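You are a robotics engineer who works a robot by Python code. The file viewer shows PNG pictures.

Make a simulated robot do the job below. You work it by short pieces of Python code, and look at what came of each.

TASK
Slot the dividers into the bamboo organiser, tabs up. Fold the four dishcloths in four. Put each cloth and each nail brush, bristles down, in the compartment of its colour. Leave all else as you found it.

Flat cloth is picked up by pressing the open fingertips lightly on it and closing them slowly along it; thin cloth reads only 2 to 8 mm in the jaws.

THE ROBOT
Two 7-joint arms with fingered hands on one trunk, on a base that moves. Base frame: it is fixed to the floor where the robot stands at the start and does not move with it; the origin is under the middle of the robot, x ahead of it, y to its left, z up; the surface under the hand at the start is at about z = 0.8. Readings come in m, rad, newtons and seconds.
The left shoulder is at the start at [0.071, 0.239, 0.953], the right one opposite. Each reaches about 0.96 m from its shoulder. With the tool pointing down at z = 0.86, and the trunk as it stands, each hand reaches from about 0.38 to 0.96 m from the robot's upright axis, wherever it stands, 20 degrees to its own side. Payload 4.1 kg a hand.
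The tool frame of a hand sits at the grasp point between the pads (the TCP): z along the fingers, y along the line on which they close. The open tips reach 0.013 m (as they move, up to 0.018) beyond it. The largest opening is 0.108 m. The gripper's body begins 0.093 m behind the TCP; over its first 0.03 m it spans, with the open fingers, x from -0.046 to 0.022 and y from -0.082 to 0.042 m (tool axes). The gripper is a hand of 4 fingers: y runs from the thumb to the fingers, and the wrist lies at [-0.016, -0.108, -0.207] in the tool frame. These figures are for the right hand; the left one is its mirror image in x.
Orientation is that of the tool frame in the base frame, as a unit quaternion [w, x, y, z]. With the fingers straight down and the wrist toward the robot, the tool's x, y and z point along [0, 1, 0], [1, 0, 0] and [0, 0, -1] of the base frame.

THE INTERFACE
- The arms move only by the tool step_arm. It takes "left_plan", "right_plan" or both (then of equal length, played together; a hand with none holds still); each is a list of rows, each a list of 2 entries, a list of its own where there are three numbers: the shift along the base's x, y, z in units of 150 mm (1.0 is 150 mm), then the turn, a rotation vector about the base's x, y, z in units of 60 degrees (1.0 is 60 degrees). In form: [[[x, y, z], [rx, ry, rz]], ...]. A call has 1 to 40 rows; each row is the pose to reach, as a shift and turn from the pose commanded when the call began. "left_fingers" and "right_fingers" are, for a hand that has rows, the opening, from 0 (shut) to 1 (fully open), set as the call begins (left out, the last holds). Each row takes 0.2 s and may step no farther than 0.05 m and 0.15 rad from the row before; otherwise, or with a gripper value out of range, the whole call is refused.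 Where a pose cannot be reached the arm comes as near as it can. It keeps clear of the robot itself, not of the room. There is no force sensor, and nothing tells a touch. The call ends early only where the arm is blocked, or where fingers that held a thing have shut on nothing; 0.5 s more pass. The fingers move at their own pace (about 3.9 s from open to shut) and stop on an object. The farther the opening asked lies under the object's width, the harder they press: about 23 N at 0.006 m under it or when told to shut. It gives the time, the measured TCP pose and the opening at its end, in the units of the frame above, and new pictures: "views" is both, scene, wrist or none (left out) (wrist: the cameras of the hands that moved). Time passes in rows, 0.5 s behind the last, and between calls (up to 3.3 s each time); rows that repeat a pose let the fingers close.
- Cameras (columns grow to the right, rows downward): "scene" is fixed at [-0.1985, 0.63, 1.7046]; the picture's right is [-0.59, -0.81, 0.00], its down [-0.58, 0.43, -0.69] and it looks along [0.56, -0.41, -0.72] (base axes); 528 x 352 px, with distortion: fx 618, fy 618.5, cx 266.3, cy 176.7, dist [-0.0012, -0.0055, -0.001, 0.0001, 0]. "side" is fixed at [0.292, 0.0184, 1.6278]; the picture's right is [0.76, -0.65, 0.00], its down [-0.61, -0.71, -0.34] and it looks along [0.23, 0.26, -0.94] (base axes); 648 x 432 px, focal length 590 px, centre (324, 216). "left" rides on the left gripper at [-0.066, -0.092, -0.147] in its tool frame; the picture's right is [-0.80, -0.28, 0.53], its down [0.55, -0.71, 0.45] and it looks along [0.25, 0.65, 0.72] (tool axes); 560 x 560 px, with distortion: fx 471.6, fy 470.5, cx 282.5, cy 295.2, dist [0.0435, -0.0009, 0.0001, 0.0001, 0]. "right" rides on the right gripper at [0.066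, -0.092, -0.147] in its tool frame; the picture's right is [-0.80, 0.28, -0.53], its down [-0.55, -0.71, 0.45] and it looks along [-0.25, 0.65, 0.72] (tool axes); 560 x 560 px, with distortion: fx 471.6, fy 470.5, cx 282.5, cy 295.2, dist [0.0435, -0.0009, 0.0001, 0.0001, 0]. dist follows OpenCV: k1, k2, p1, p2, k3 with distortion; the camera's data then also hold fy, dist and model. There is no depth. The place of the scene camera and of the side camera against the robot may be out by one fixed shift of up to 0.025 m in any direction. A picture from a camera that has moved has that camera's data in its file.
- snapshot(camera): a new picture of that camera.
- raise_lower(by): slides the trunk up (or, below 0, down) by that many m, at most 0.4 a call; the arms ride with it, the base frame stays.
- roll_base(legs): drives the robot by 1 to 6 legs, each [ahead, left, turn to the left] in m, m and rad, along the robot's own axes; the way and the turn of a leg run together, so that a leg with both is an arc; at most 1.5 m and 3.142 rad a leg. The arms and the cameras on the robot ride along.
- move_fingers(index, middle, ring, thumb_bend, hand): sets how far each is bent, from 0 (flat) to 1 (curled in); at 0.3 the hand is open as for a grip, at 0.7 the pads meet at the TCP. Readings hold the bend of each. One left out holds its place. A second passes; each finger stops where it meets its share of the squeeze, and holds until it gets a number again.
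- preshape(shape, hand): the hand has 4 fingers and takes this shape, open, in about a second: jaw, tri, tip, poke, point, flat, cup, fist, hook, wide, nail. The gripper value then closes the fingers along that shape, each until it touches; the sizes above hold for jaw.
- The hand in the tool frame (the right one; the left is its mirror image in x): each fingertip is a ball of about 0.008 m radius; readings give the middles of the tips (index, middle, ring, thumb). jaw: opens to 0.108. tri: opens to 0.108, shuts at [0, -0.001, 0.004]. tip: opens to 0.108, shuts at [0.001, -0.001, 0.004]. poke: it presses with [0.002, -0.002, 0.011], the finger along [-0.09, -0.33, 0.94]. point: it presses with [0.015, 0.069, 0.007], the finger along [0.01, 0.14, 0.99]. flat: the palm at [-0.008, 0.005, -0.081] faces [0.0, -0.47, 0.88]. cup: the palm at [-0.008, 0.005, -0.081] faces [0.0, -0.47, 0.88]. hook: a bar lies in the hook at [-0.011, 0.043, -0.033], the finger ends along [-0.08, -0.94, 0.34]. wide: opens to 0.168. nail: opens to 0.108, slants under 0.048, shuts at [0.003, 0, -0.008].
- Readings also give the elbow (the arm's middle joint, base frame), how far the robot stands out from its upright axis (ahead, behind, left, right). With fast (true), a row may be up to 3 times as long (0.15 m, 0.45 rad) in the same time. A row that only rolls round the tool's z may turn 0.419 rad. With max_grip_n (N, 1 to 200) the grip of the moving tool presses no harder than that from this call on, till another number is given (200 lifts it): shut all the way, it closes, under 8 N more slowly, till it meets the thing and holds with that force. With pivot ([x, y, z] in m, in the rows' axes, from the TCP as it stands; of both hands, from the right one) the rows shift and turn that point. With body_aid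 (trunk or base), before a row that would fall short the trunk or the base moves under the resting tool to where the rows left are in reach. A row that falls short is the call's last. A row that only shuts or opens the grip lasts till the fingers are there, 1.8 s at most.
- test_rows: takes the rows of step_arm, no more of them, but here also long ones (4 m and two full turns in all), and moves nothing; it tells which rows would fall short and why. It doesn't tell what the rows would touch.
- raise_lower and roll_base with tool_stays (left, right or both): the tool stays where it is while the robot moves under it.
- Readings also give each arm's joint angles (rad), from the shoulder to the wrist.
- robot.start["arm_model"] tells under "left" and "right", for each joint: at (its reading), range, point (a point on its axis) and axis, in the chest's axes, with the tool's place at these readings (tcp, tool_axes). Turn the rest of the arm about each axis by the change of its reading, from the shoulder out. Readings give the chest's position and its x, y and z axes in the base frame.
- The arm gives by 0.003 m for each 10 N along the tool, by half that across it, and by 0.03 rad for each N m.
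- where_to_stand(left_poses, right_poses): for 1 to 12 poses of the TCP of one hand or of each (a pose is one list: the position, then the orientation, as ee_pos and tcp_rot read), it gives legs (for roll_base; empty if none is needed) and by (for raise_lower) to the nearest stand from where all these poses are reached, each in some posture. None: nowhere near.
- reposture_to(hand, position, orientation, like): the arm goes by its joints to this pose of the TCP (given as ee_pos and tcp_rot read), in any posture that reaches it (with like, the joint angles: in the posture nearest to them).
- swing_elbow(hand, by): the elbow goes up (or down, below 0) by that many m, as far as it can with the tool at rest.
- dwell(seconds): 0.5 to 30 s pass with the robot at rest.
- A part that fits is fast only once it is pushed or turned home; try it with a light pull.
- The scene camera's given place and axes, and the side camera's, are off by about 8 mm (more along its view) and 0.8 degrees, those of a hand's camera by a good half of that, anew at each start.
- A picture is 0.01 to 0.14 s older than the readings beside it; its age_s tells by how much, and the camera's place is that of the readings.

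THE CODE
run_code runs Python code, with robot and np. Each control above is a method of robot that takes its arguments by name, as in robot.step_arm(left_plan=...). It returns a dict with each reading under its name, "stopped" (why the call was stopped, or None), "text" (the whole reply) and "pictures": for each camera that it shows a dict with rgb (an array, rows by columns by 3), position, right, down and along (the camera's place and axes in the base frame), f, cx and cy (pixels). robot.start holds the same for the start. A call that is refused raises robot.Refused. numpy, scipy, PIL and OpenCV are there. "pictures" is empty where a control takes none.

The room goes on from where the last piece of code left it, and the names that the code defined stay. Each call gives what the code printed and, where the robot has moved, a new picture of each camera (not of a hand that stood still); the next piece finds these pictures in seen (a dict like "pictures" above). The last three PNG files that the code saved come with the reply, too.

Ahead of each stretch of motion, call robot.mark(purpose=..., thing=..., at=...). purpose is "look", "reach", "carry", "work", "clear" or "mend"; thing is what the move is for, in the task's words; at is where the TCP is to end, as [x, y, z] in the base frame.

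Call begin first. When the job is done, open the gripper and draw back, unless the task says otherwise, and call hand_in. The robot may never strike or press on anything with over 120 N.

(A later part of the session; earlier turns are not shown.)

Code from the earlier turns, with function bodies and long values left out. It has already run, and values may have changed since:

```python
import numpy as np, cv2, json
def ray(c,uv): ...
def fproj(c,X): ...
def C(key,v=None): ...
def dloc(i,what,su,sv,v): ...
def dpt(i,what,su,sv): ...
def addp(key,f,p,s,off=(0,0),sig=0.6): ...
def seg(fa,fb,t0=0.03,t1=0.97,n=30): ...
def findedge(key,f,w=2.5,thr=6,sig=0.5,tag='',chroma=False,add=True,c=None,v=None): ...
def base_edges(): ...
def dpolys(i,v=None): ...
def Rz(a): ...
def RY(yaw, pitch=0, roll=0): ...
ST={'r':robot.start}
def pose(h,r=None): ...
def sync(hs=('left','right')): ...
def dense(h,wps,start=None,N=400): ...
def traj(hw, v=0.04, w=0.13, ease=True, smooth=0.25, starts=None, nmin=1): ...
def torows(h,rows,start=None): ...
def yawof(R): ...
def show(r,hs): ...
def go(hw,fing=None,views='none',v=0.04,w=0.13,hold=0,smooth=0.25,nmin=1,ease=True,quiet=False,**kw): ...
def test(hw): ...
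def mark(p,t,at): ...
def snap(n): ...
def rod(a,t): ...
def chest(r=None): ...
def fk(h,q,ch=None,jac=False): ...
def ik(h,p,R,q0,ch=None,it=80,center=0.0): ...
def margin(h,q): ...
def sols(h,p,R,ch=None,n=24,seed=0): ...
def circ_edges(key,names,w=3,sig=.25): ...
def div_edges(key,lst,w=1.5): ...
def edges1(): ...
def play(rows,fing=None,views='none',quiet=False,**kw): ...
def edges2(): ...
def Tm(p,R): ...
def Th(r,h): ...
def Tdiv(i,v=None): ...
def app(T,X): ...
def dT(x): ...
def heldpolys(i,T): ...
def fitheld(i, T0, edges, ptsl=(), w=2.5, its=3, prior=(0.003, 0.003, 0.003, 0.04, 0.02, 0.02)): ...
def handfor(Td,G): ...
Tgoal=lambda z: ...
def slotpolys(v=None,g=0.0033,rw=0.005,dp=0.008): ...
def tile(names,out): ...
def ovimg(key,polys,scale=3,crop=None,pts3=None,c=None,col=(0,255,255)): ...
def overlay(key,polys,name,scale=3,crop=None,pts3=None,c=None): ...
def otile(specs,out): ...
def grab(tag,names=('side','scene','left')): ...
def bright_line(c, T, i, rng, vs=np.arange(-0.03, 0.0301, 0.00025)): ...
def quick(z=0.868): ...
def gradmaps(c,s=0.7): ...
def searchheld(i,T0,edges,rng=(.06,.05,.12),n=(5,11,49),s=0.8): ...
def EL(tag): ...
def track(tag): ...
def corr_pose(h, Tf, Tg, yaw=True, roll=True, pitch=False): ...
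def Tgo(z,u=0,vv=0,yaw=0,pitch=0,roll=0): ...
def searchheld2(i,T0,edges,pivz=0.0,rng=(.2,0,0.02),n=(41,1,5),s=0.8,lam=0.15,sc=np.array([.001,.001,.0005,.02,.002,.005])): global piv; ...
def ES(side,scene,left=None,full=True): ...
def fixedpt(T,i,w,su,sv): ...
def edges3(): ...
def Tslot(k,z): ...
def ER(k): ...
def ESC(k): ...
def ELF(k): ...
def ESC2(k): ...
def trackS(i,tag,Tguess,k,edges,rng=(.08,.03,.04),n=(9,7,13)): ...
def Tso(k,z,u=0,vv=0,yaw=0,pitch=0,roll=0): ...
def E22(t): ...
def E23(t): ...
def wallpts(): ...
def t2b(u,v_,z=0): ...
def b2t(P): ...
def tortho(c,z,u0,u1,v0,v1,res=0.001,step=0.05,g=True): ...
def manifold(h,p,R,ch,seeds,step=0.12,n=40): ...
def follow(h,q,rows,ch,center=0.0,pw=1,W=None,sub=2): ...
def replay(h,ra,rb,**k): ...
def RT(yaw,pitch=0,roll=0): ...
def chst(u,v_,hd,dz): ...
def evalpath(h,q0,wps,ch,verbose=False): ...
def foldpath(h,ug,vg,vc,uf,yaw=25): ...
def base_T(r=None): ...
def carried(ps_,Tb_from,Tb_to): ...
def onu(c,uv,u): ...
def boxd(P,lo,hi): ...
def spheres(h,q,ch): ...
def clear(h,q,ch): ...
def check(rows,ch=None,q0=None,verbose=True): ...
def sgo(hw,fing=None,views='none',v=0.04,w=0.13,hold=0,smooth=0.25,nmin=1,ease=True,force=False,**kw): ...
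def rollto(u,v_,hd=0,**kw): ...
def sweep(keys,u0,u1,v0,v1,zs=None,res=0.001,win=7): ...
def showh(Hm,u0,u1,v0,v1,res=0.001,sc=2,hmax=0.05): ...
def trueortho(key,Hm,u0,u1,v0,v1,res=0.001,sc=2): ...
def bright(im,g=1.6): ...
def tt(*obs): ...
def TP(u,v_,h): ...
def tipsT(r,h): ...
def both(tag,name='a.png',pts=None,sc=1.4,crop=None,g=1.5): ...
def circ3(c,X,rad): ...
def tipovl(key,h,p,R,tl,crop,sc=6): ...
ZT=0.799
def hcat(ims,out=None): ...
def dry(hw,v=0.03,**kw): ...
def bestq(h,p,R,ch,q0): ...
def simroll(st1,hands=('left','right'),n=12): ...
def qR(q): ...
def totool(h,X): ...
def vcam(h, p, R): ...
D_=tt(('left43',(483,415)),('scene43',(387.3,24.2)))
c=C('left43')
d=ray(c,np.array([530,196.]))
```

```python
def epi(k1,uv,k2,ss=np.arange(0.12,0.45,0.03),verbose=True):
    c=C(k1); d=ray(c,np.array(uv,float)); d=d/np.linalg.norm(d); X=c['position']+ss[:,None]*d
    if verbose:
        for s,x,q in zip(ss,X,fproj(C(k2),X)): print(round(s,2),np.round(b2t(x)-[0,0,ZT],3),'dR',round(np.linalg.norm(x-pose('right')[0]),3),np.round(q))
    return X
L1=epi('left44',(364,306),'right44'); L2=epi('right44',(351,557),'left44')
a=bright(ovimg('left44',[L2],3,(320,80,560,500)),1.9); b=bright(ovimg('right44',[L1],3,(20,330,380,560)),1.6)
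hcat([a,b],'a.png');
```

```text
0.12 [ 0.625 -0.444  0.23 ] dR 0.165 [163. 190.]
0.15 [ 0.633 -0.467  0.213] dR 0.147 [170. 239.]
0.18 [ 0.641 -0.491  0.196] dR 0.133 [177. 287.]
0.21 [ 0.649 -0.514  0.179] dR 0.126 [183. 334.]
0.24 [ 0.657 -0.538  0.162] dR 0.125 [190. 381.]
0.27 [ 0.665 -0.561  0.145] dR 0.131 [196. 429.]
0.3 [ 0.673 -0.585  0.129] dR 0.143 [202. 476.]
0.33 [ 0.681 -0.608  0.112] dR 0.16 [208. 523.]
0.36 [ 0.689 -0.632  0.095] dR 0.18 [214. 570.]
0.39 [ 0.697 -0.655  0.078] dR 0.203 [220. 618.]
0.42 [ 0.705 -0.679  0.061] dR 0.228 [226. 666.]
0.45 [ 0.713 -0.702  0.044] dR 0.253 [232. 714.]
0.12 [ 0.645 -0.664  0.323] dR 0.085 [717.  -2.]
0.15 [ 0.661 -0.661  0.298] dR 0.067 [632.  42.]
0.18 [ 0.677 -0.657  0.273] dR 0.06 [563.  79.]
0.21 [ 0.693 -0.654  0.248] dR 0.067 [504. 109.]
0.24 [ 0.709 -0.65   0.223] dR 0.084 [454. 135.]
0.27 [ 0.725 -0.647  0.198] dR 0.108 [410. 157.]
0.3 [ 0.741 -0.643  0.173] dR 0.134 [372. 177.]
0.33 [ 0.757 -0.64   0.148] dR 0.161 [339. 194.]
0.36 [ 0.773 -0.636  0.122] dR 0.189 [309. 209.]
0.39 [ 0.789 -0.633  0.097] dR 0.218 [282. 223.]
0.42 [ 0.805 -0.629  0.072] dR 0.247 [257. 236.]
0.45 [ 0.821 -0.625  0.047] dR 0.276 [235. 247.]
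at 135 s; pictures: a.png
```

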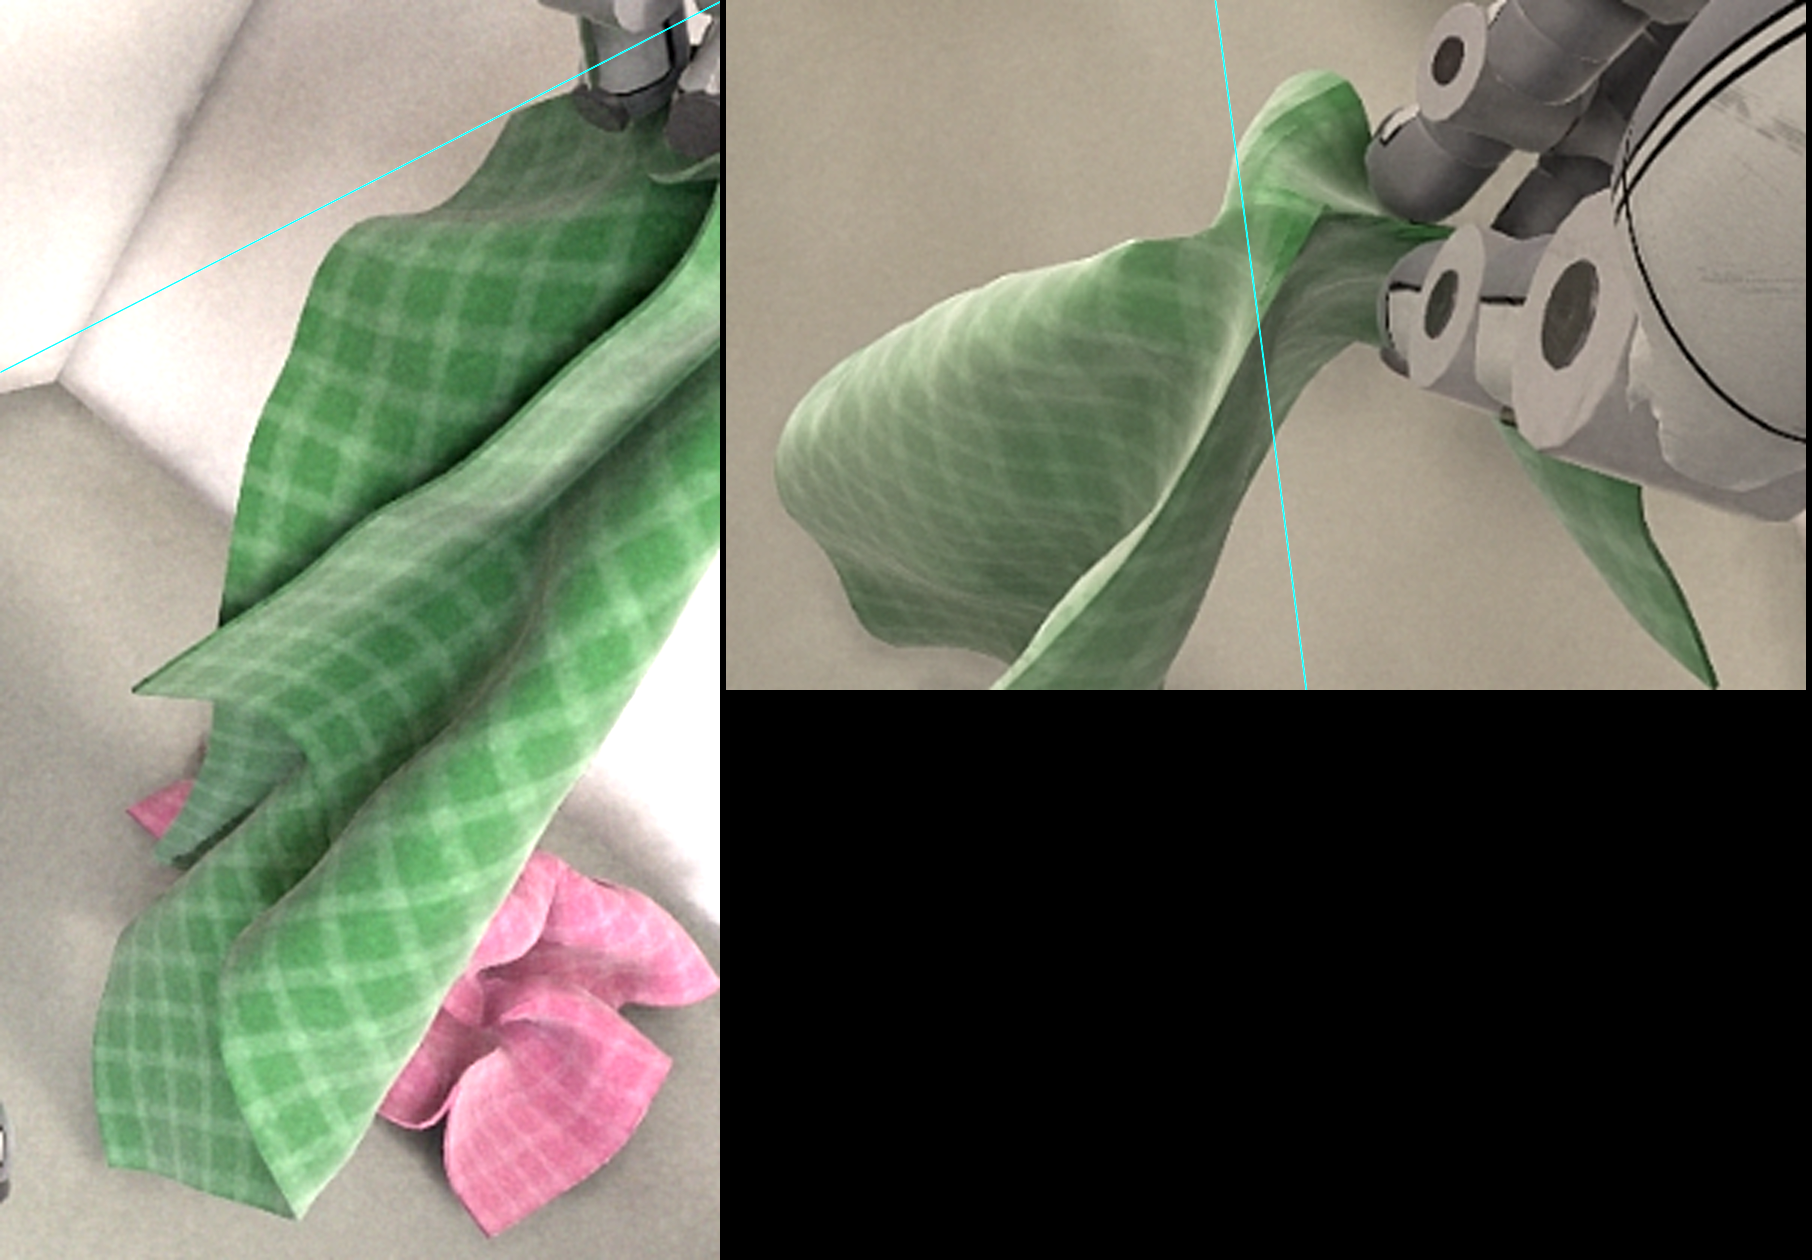

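```python
mark('reach','green dishcloth',TP(0.662,-0.589,0.150))
r=sgo({'left':[(TP(0.682,-0.535,0.152),RT(-28,0,-55))]},fing={'left':0.4},v=0.025)
print(r['left_width'],r['left_fingertips'])
grab('45',('left','right')); both('45',sc=1.6)
```

```text
left err 0.0 jm 0.6 {} qend [ 1.01  0.81 -1.41  1.67  0.45 -0.18  1.99] elb [ 0.56 -0.02  1.14]
arm-arm 0.144 OK
left pos [ 0.7953 -0.3461  0.9509] err mm [ 0.2 -0.9 -0.1] rot err [0.002 0.003 0.006] w 0.0406 bend [0.54, 0.54, 0.95, 0.55] q [1.005, 0.81, -1.396, 1.684, 0.45, -0.206, 1.983] elbow [0.539, 0.128, 1.136]
t 137.1 stopped None
0.0406 [[-0.0096, 0.0292, 0.0046], [0.0099, 0.0292, 0.0036], [0.0271, -0.0063, -0.0603], [0.0017, -0.0297, 0.0025]]
at 137 s; pictures: scene, left, side, a.png
```

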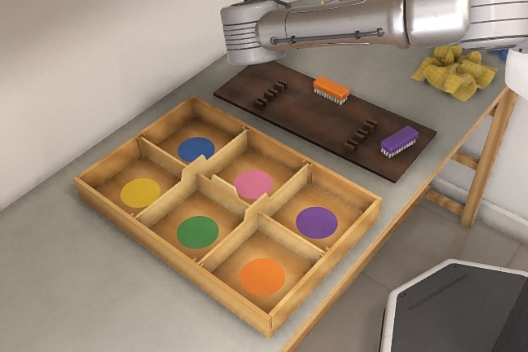

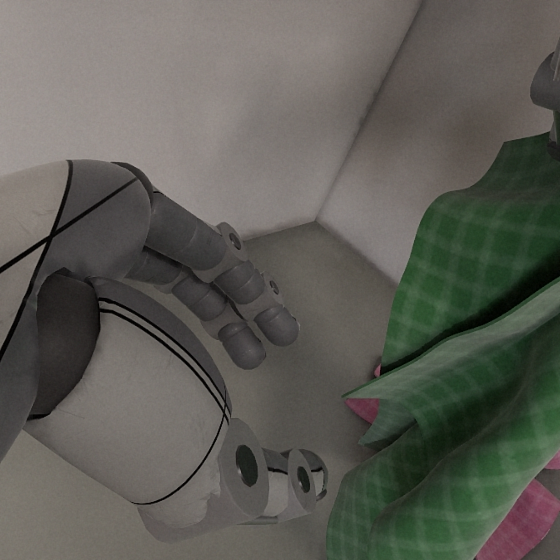

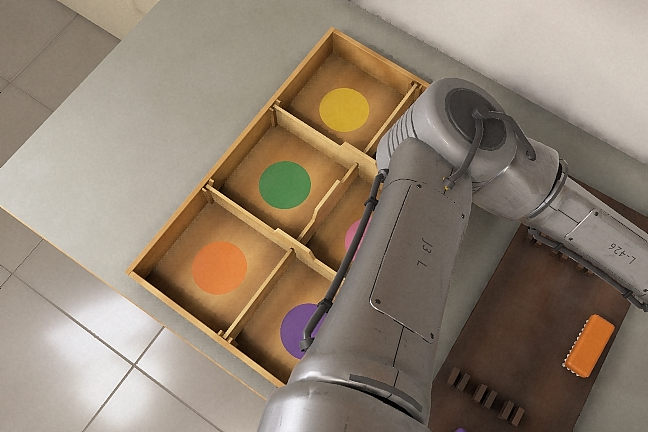

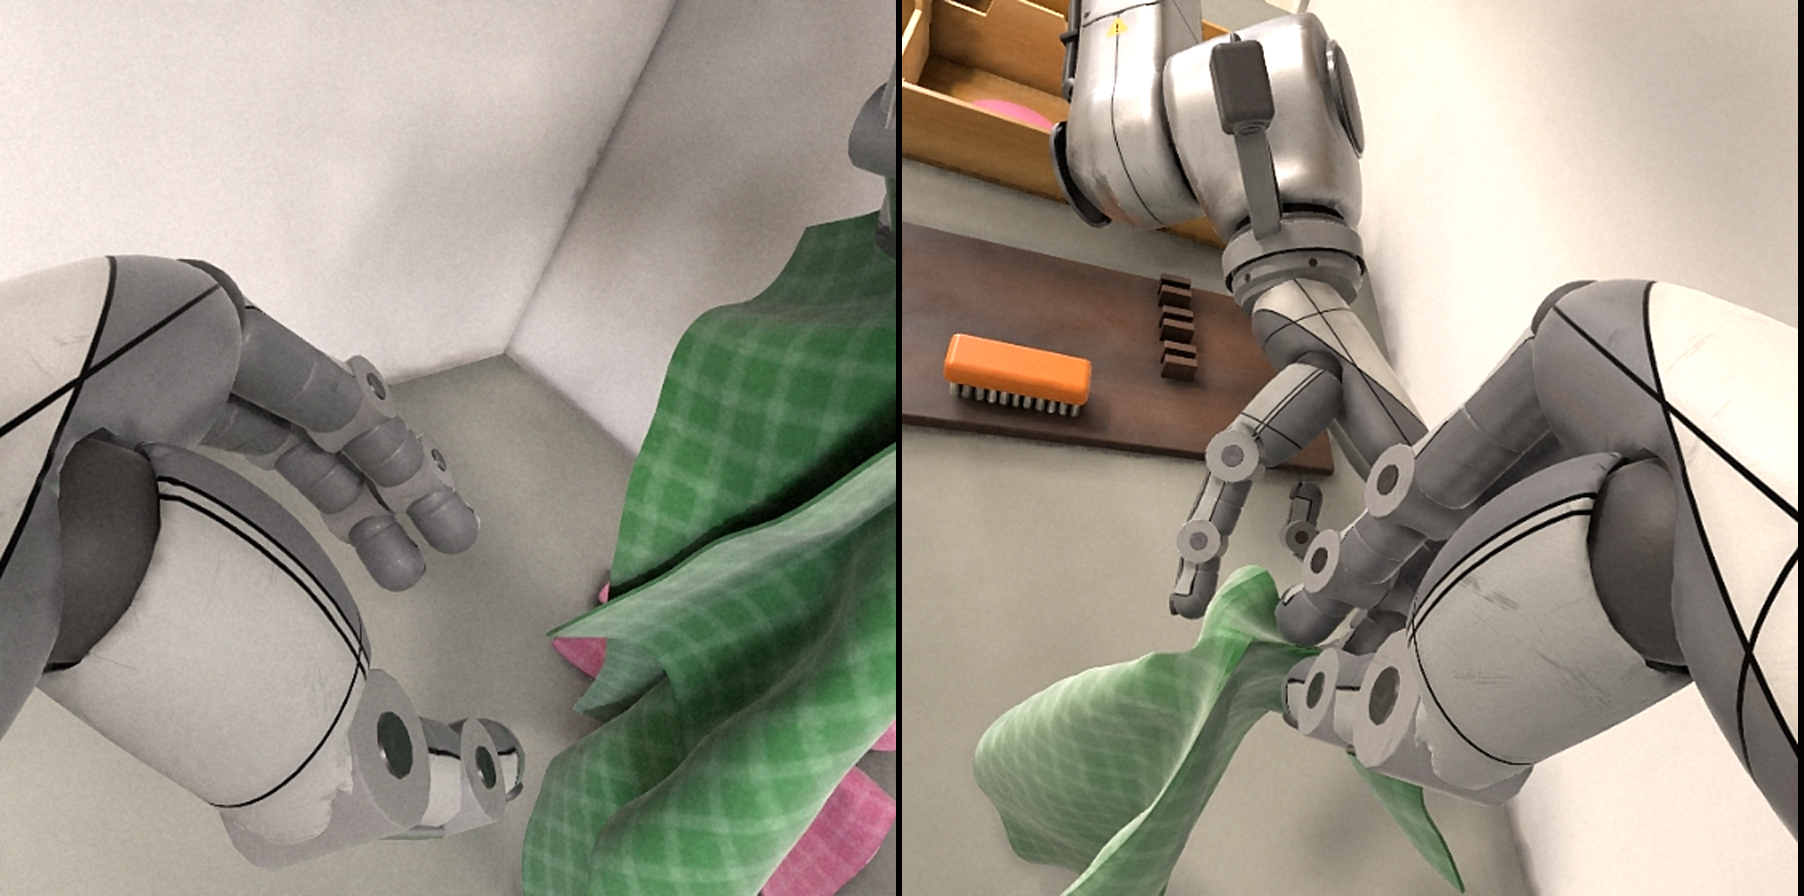

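```python
def zoomgrid(key,crop,sc,g=1.8,step=20):
    im=bright(ovimg(key,[],sc,crop),g).copy()
    for x in range((crop[0]//step+1)*step,crop[2],step):
        X=int((x-crop[0]+.5)*sc); cv2.line(im,(X,0),(X,10),(255,0,0),1); cv2.putText(im,str(x),(X-14,24),0,0.42,(255,0,0),1)
        for y in range((crop[1]//step+1)*step,crop[3],step): cv2.circle(im,(X,int((y-crop[1]+.5)*sc)),1,(255,0,0),-1)
    for y in range((crop[1]//step+1)*step,crop[3],step):
        Y=int((y-crop[1]+.5)*sc); cv2.line(im,(0,Y),(10,Y),(255,0,0),1); cv2.putText(im,str(y),(12,Y+4),0,0.42,(255,0,0),1)
    return im
hcat([zoomgrid('left44',(345,220,485,380),6),zoomgrid('left45',(330,310,500,490),5.5)],'a.png')
tt(('left44',(364,306)),('left45',(342.5,397)));
```

```text
[ 0.6699 -0.5774  0.1339] [array([0.3, 0. ]), array([-0.4, -0. ])]
at 137 s; pictures: a.png
```

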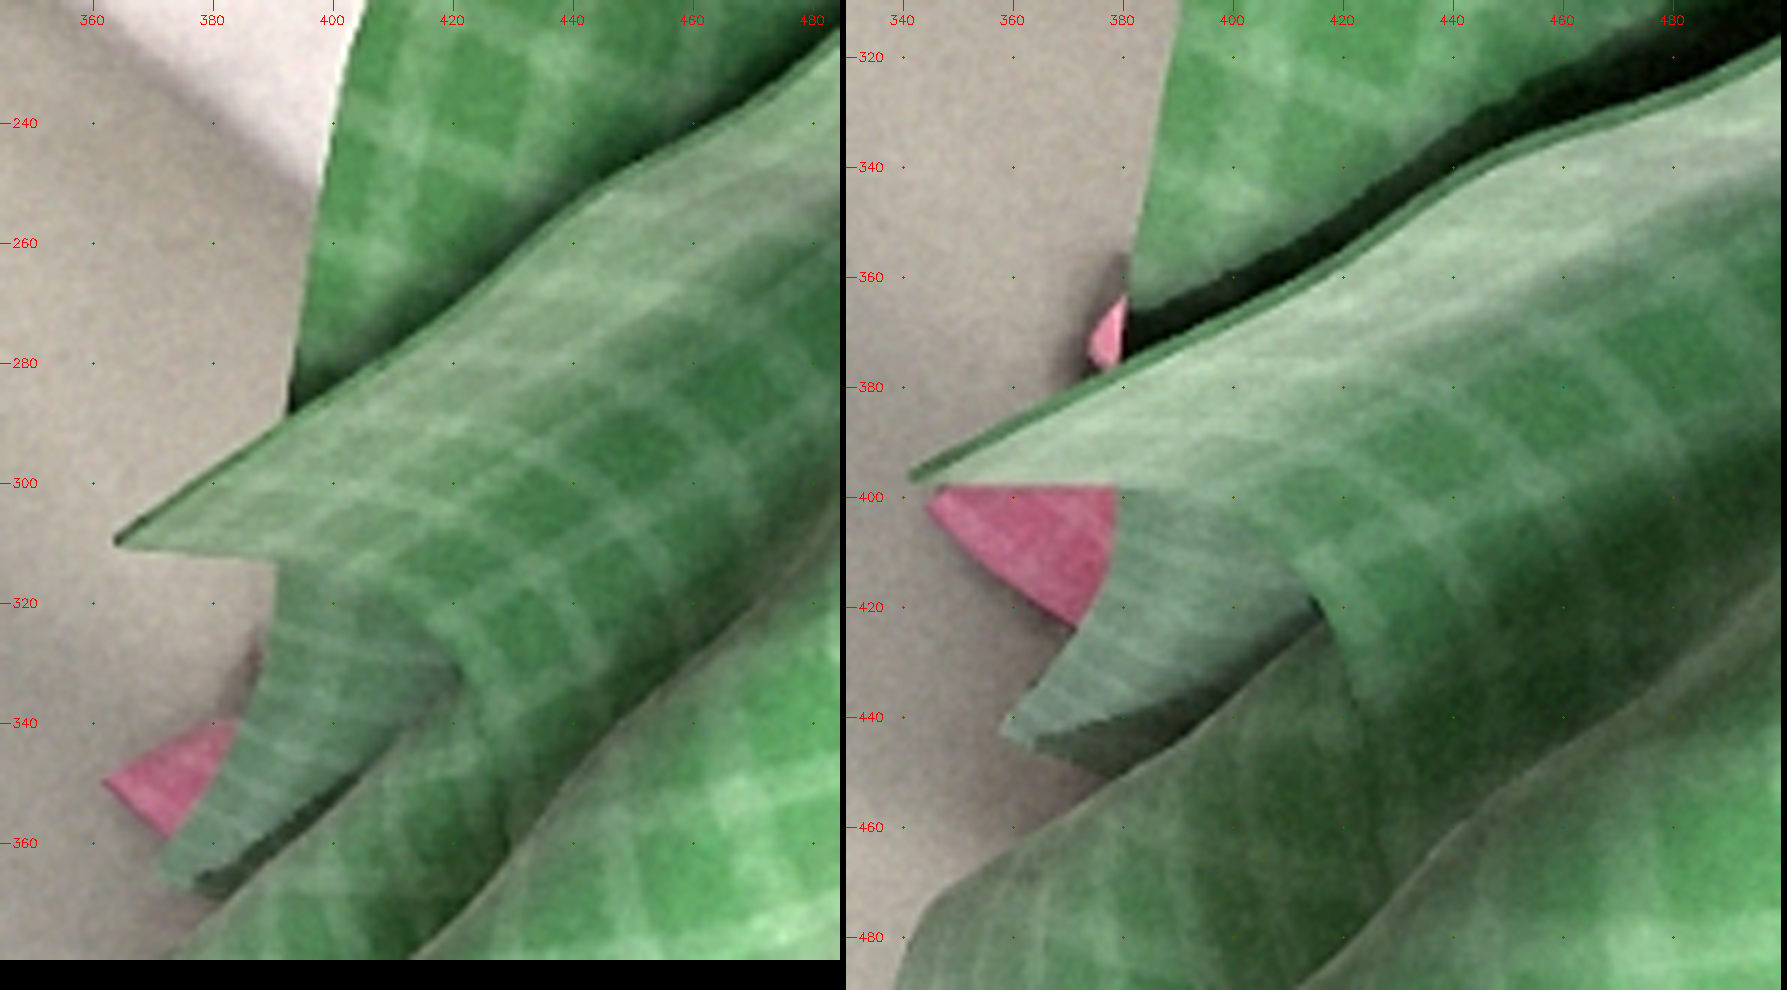

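```python
for a,b in(((363.5,309.5),(341,396.5)),((443,250.5),(446,338)),((432,316),(431,404)),((421,322),(414,412)),((449,305),(456,396)),((371,366),(358,443))):
    Y=tt(('left44',a),('left45',b)); print('   tool',np.round(totool('left',TP(*Y)),3))
```

```text
[ 0.6718 -0.5851  0.1258] [array([-0.2, -0. ]), array([0.2, 0. ])]
   tool [-0.006  0.014  0.054]
[ 0.6533 -0.5826  0.1903] [array([-0.8,  0.2]), array([ 1.2, -0.2])]
   tool [-0.063 -0.004  0.023]
[ 0.6413 -0.6101  0.1401] [array([-0.2,  0. ]), array([ 0.3, -0. ])]
   tool [-0.039 -0.002  0.076]
[ 0.6437 -0.6049  0.1343] [array([-1.3,  0. ]), array([ 1.7, -0. ])]
   tool [-0.031 -0.002  0.075]
[ 0.6366 -0.6051  0.1566] [array([ 0.4, -0.1]), array([-0.5,  0.1])]
   tool [-0.051 -0.008  0.065]
[ 0.6568 -0.6343  0.057 ] [array([1.5, 0.1]), array([-1.8, -0.1])]
   tool [0.021 0.024 0.135]
at 137 s; pictures: none, as the robot has not moved
```

```python
r=sgo({'left':[(TP(0.679,-0.563,0.150),RT(-35,0,-55)),(TP(0.656,-0.596,0.149),RT(-35,0,-55))]},fing={'left':0.32},v=0.015)
grab('46',('left','right')); both('46',sc=1.6)
```

```text
left err 0.0 jm 0.86 {} qend [ 1.13  0.69 -1.53  1.57  0.55 -0.1   1.93] elb [ 0.57 -0.08  1.15]
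arm-arm 0.099 OK
left pos [ 0.7853 -0.4119  0.9481] err mm [-0.1 -1.1  0.1] rot err [-0.002  0.006  0.006] w 0.0355 bend [0.57, 0.57, 0.95, 0.57] q [1.126, 0.688, -1.515, 1.581, 0.548, -0.119, 1.934] elbow [0.569, 0.074, 1.15]
t 139.0 stopped None
at 139 s; pictures: scene, left, side, a.png
```

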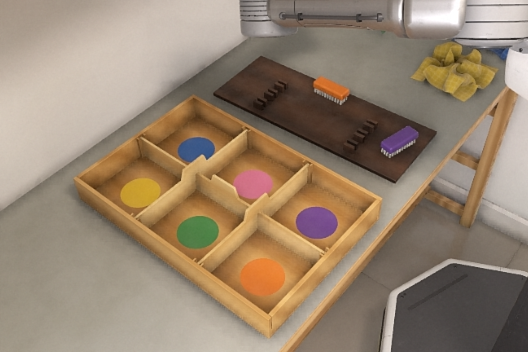

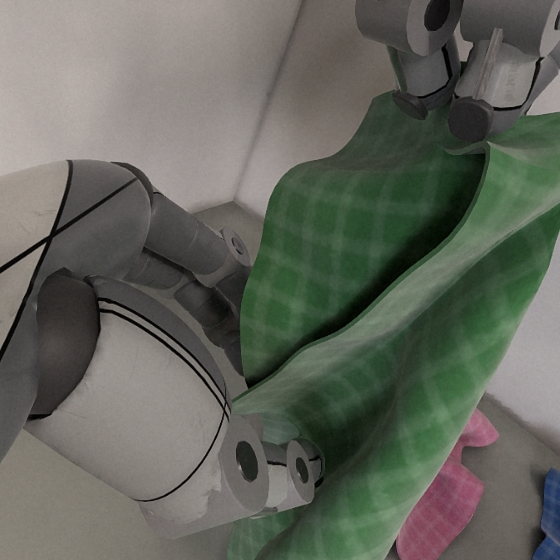

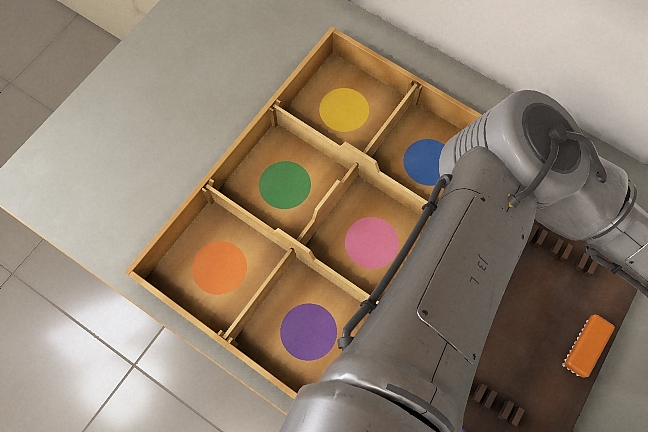

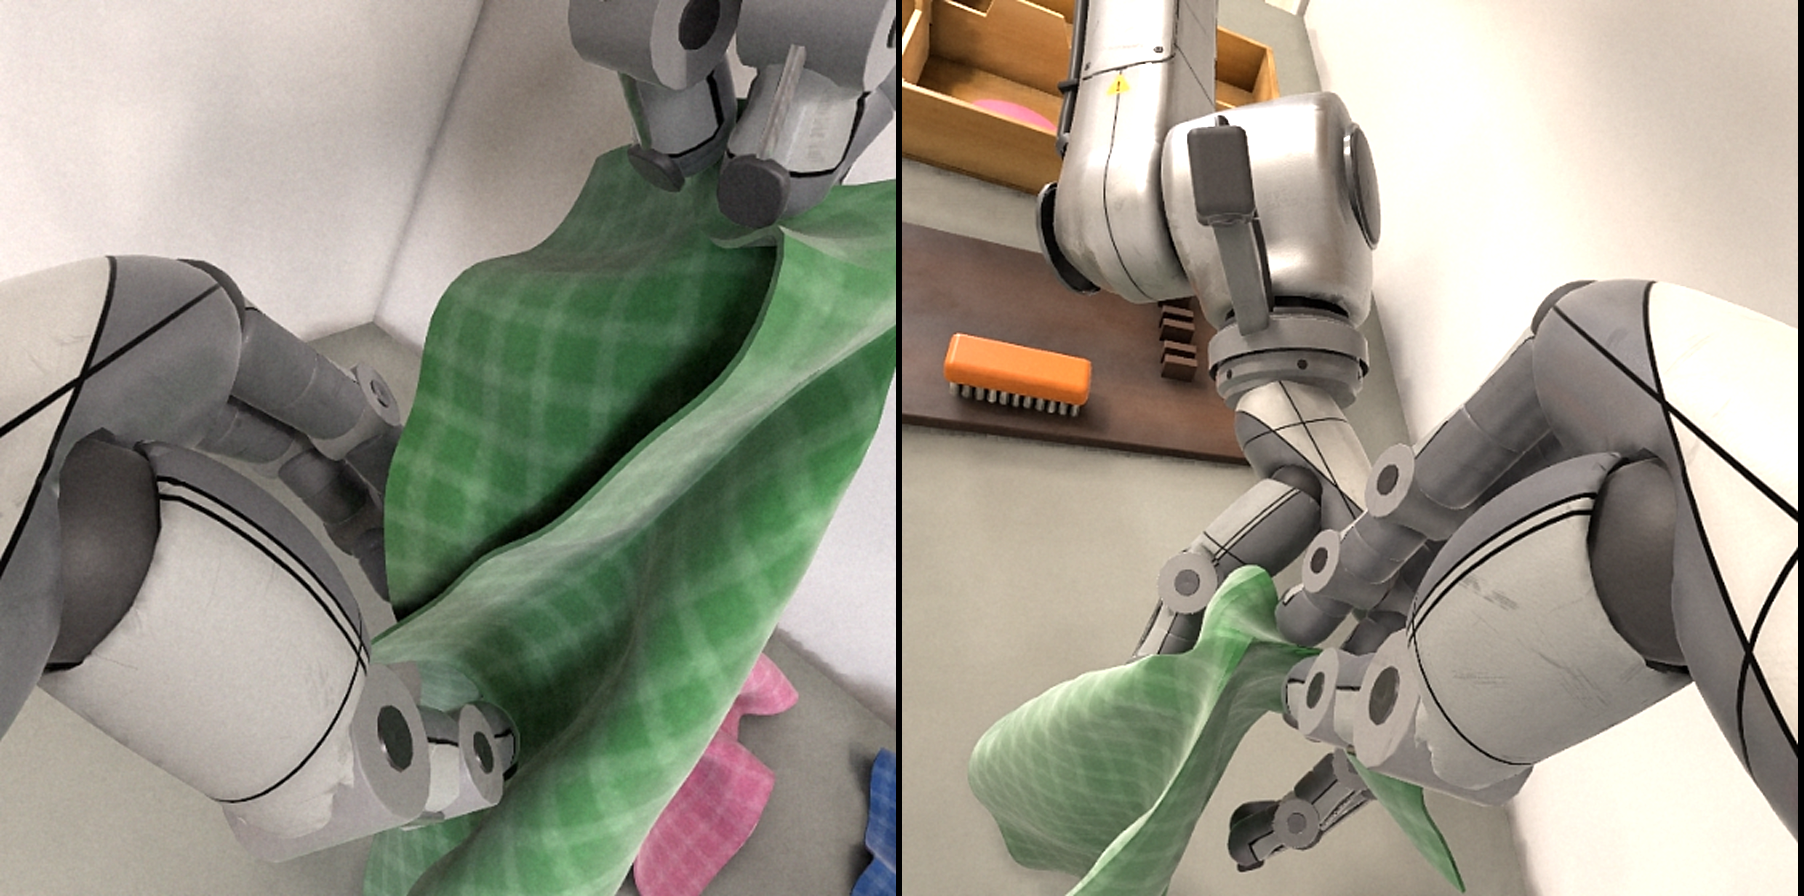

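```python
def curvetri(k1,c1,k2,c2,smin=0.08,smax=0.6):
    # points c1 of a curve in picture k1, polyline c2 of the same curve in k2
    c2=np.array(c2,float); Q=np.concatenate([np.linspace(c2[i],c2[i+1],40) for i in range(len(c2)-1)]); out=[]
    for uv in c1:
        ss=np.arange(smin,smax,0.0005); X=epi(k1,uv,k2,ss,False); P=fproj(C(k2),X); d=np.linalg.norm(P[:,None]-Q[None],axis=2).min(1); i=d.argmin()
        out.append(X[i]); print(uv,np.round(b2t(X[i])-[0,0,ZT],3),'res',round(d[i],1),'toolL',np.round(totool('left',X[i]),3))
    return np.array(out)
e44=[(493,116),(480,138),(465,151),(440,154),(428,166),(415,201),(404,228),(397,262),(393,288),(390,320),(385,342),(371,366)]
e45=[(503,141),(490,168),(468,189),(440,196),(428,208),(414,240),(401,280),(391,310),(383,352),(380,380),(379,405),(373,424),(358,443)]
curvetri('left45',e45,'left44',e44);
hcat([zoomgrid('left44',(345,90,560,380),3),zoomgrid('left45',(330,110,560,460),2.6),zoomgrid('left46',(210,60,520,460),2.3)],'a.png');
```

```text
(503, 141) [ 0.699 -0.665  0.238] res 0.3 toolL [-0.092  0.074 -0.025]
(490, 168) [ 0.693 -0.65   0.23 ] res 0.0 toolL [-0.079  0.061 -0.028]
(468, 189) [ 0.691 -0.632  0.223] res 0.2 toolL [-0.065  0.049 -0.035]
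(440, 196) [ 0.694 -0.612  0.22 ] res 0.3 toolL [-0.053  0.04  -0.049]
(428, 208) [ 0.694 -0.607  0.216] res 0.1 toolL [-0.047  0.037 -0.049]
(414, 240) [ 0.689 -0.598  0.205] res 0.1 toolL [-0.036  0.028 -0.047]
(401, 280) [ 0.681 -0.586  0.195] res 0.0 toolL [-0.024  0.014 -0.045]
(391, 310) [ 0.676 -0.583  0.182] res 0.1 toolL [-0.014  0.009 -0.038]
(383, 352) [ 0.669 -0.584  0.163] res 0.1 toolL [-0.001  0.004 -0.023]
(380, 380) [ 0.661 -0.574  0.16 ] res 0.1 toolL [ 0.004 -0.009 -0.025]
(379, 405) [ 0.654 -0.561  0.161] res 0.1 toolL [ 0.006 -0.022 -0.03 ]
(373, 424) [ 0.654 -0.597  0.116] res 0.0 toolL [ 0.026 -0.001  0.02 ]
(358, 443) [ 0.655 -0.619  0.075] res 0.1 toolL [0.05  0.012 0.058]
at 139 s; pictures: a.png
```

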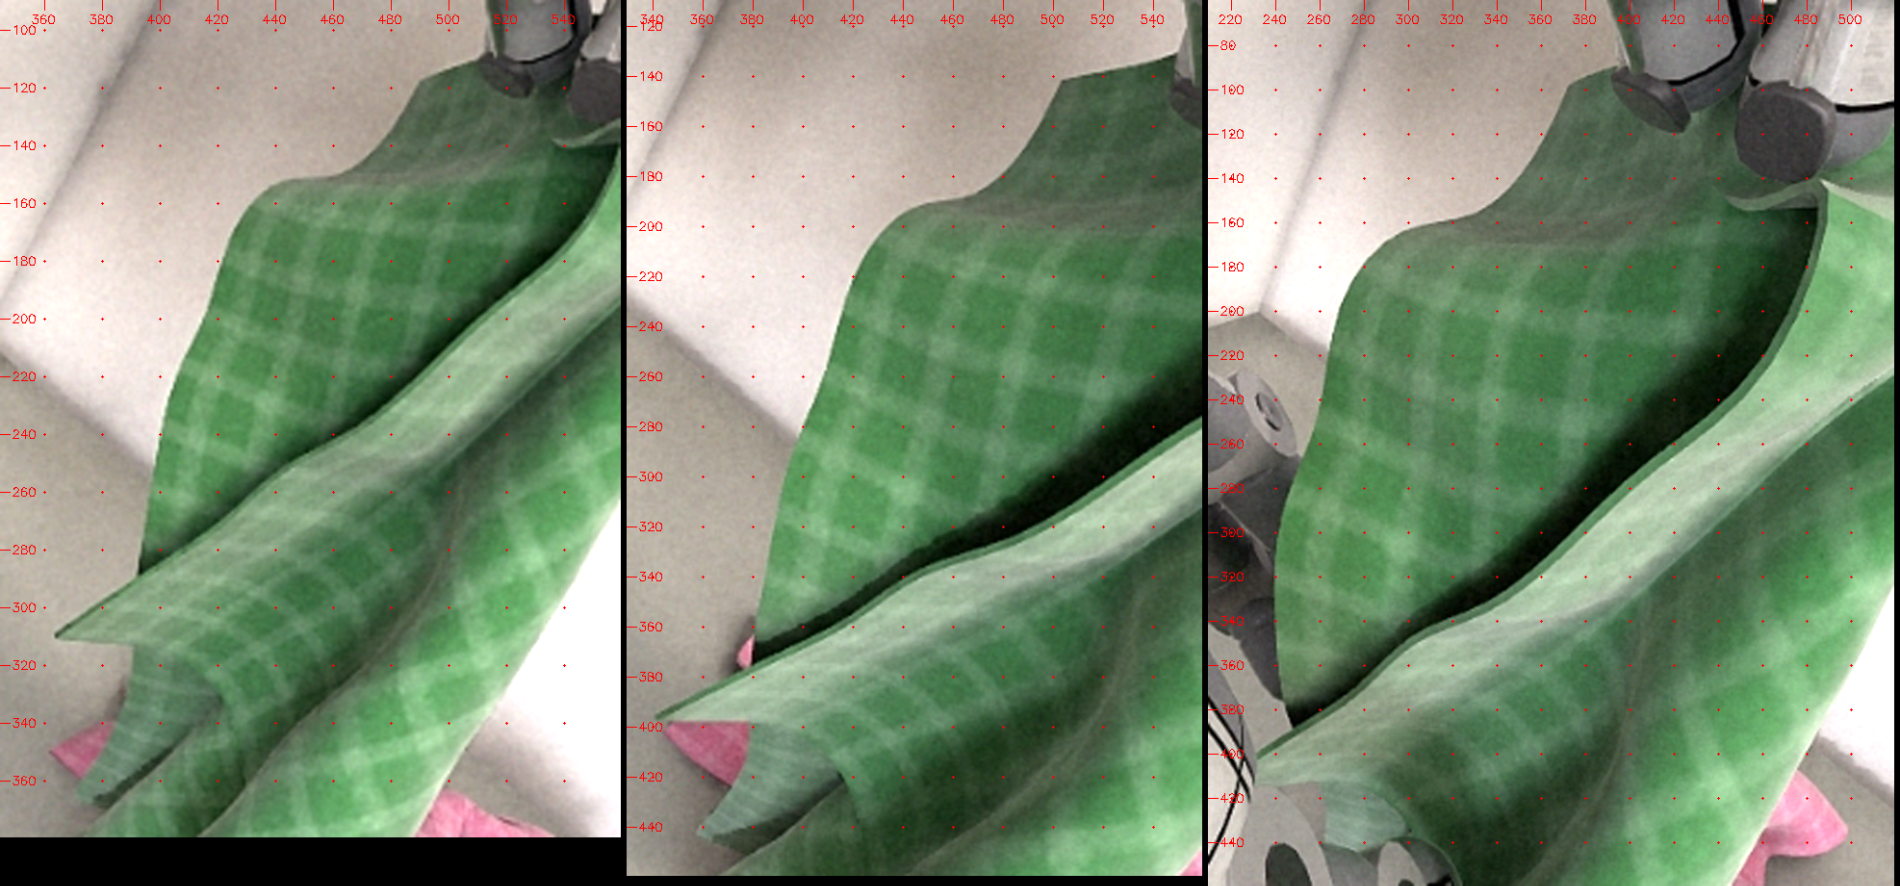

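```python
b44=[(363.5,309.5),(393,290),(420,271),(443,250.5),(470,236.5),(485,225),(510,202),(535,182),(548,165),(558,140)]
b45=[(341,396.5),(380,377),(418,357),(446,338),(480,325),(497,317),(530,296),(558,277)]
EB=curvetri('left45',b45,'left44',b44,0.15,0.35)
b46=[(232,401),(249,390),(275,372),(302,350),(340,331),(375,299),(405,268),(440,243),(465,217),(480,188),(487,150)]
print(); EB2=curvetri('left46',b46[1:],'left44',b44,0.08,0.3)
print(np.round(fproj(C('left46'),EB)))
```

```text
(341, 396.5) [ 0.672 -0.585  0.126] res 0.4 toolL [ 0.03   0.007 -0.002]
(380, 377) [ 0.664 -0.587  0.15 ] res 0.3 toolL [ 0.007  0.001 -0.011]
(418, 357) [ 0.657 -0.585  0.173] res 0.3 toolL [-0.014 -0.006 -0.022]
(446, 338) [ 0.654 -0.585  0.188] res 0.3 toolL [-0.027 -0.008 -0.029]
(480, 325) [ 0.648 -0.585  0.202] res 0.2 toolL [-0.04  -0.014 -0.035]
(497, 317) [ 0.646 -0.585  0.208] res 0.2 toolL [-0.046 -0.015 -0.037]
(530, 296) [ 0.643 -0.583  0.222] res 0.1 toolL [-0.057 -0.019 -0.045]
(558, 277) [ 0.641 -0.584  0.232] res 0.3 toolL [-0.066 -0.02  -0.049]

(249, 390) [ 0.662 -0.585  0.155] res 0.1 toolL [ 0.003 -0.002 -0.015]
(275, 372) [ 0.657 -0.585  0.171] res 0.1 toolL [-0.012 -0.006 -0.021]
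(302, 350) [ 0.652 -0.579  0.192] res 0.1 toolL [-0.028 -0.014 -0.035]
(340, 331) [ 0.646 -0.581  0.205] res 0.2 toolL [-0.041 -0.017 -0.038]
(375, 299) [ 0.644 -0.585  0.218] res 0.1 toolL [-0.054 -0.017 -0.042]
(405, 268) [ 0.643 -0.588  0.228] res 0.1 toolL [-0.065 -0.016 -0.045]
(440, 243) [ 0.639 -0.583  0.241] res 0.1 toolL [-0.075 -0.022 -0.054]
(465, 217) [ 0.637 -0.569  0.254] res 0.1 toolL [-0.079 -0.032 -0.07 ]
(480, 188) [ 0.636 -0.557  0.263] res 0.4 toolL [-0.081 -0.039 -0.083]
(487, 150) [ 0.645 -0.602  0.258] res 5.1 toolL [-0.096 -0.006 -0.053]
[[209. 416.]
 [245. 392.]
 [279. 368.]
 [304. 345.]
 [336. 329.]
 [353. 319.]
 [383. 292.]
 [410. 267.]]
at 139 s; pictures: none, as the robot has not moved
```

```python
mark('mend','green dishcloth',TP(0.640,-0.595,0.203))
Rl=RT(-35,0,-55)
r=sgo({'left':[(TP(0.682,-0.558,0.153),Rl)]},v=0.018)
r=sgo({'left':[(TP(0.666,-0.558,0.203),Rl),(TP(0.640,-0.595,0.203),Rl,0.012)]},fing={'left':0.2},v=0.02,smooth=0.15)
grab('47',('left','right')); both('47',sc=1.6)
```

```text
left err 0.0 jm 0.94 {} qend [ 1.17  0.77 -1.6   1.56  0.6   0.    1.92] elb [ 0.58 -0.05  1.18]
arm-arm 0.102 OK
left pos [ 0.8015 -0.3689  0.9522] err mm [ 0.6 -1.4  0.2] rot err [-0.004  0.007  0.004] w 0.0355 bend [0.57, 0.57, 0.95, 0.57] q [1.168, 0.77, -1.585, 1.578, 0.604, -0.017, 1.918] elbow [0.567, 0.097, 1.175]
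t 140.3 stopped None
left err 0.0 jm 0.8 {'shelf': 0.094} qend [ 1.19  0.75 -1.5   1.71  0.58 -0.19  1.97] elb [ 0.58 -0.06  1.18]
arm-arm 0.064 OK
left pos [ 0.7696 -0.4152  1.0017] err mm [-0.  -1.3 -0.3] rot err [-0.002  0.006  0.006] w 0.0211 bend [0.62, 0.62, 0.95, 0.62] q [1.204, 0.754, -1.522, 1.712, 0.504, -0.187, 2.056] elbow [0.575, 0.087, 1.186]
t 142.4 stopped None
at 143 s; pictures: scene, left, side, a.png
```

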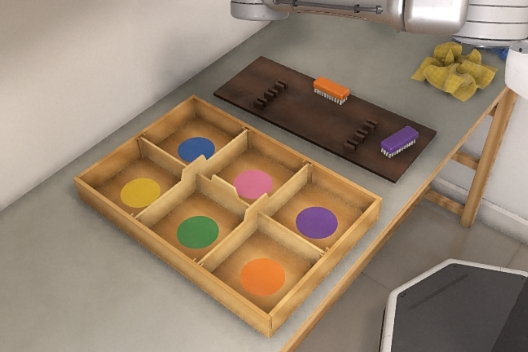

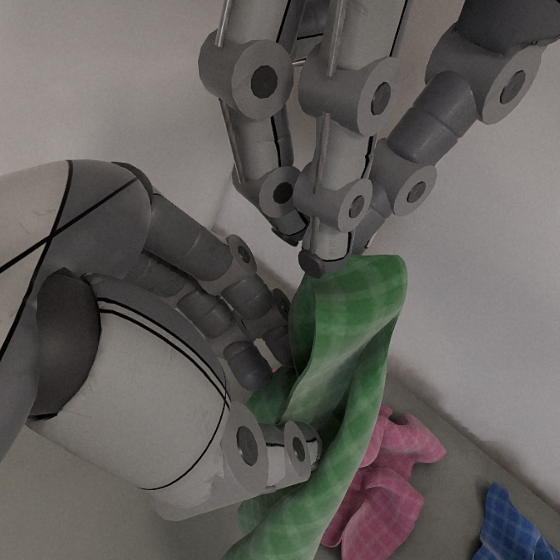

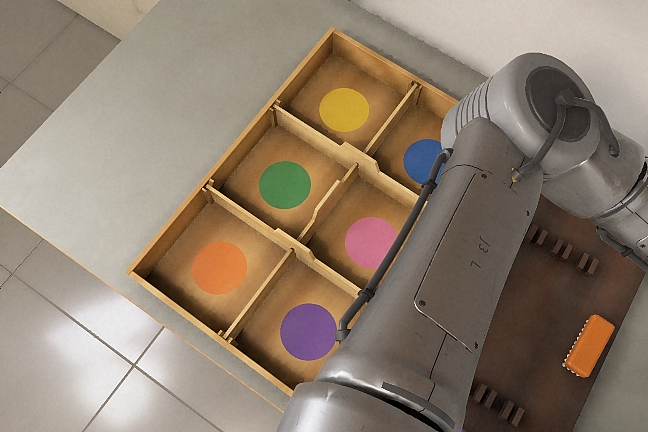

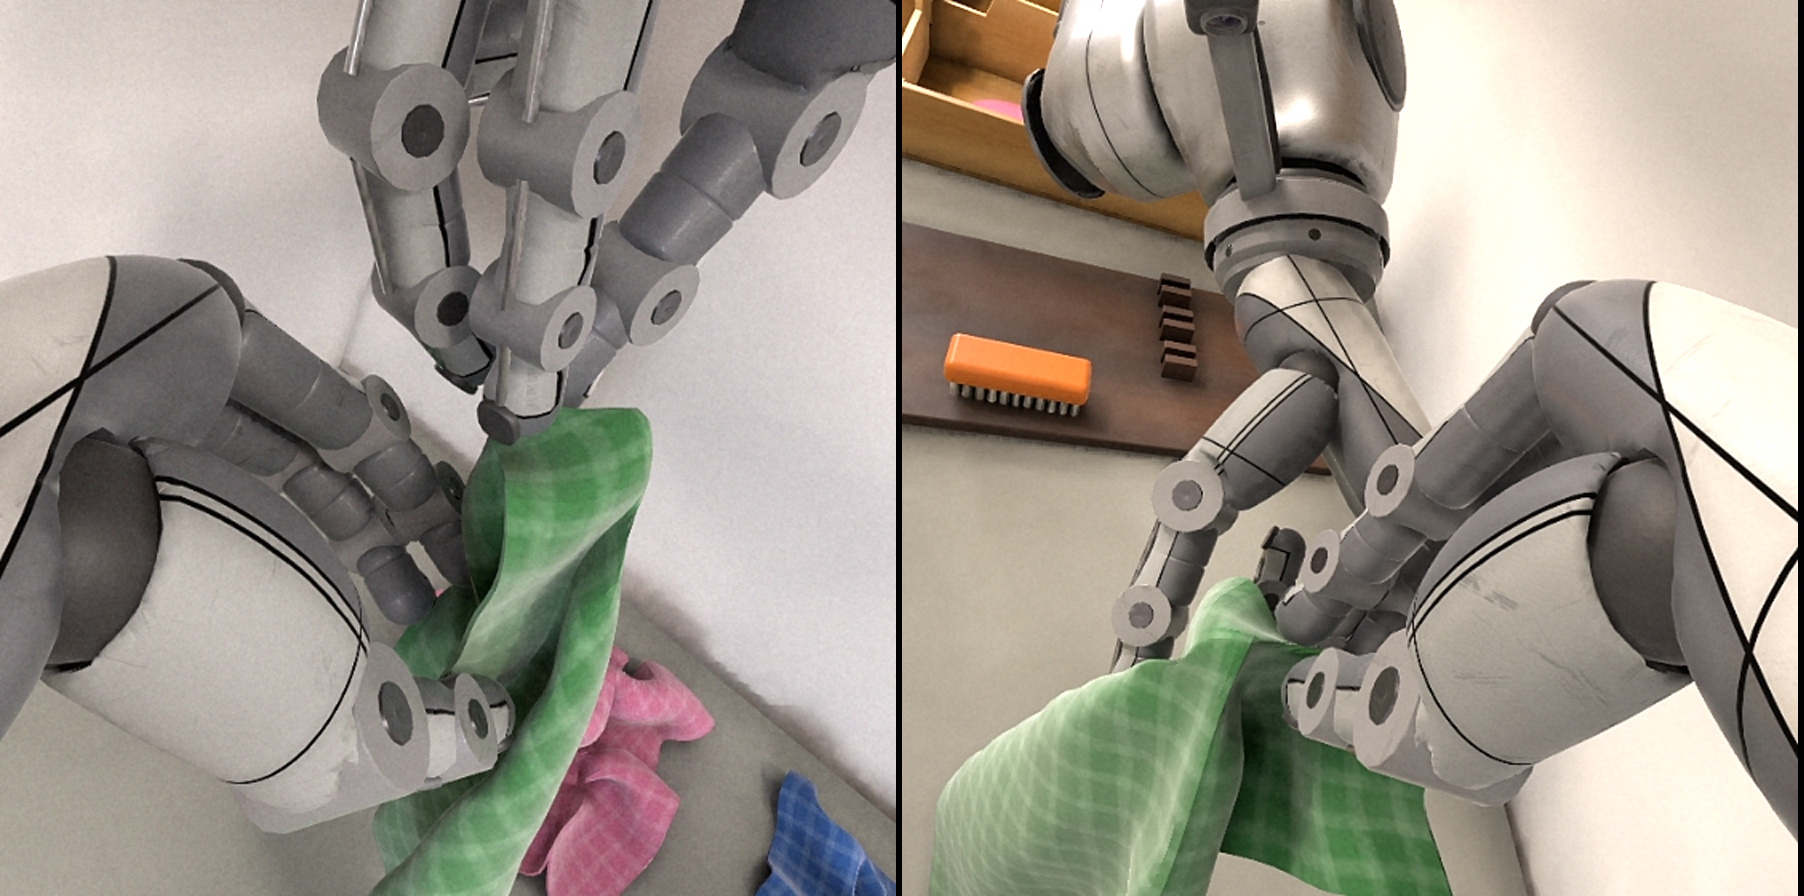

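```python
grab('48',('left','right'))
hcat([zoomgrid('left48',(200,230,420,500),4,2.0),zoomgrid('right48',(100,330,380,560),3.5,1.9)],'a.png'); print(ST['r']['right_fingertips'])
```

```text
[[0.0103, 0.001, 0.0034], [-0.0102, -0.001, 0.0041], [-0.0268, -0.0053, -0.0712], [0.0006, -0.0153, 0.0025]]
at 144 s; pictures: a.png
```

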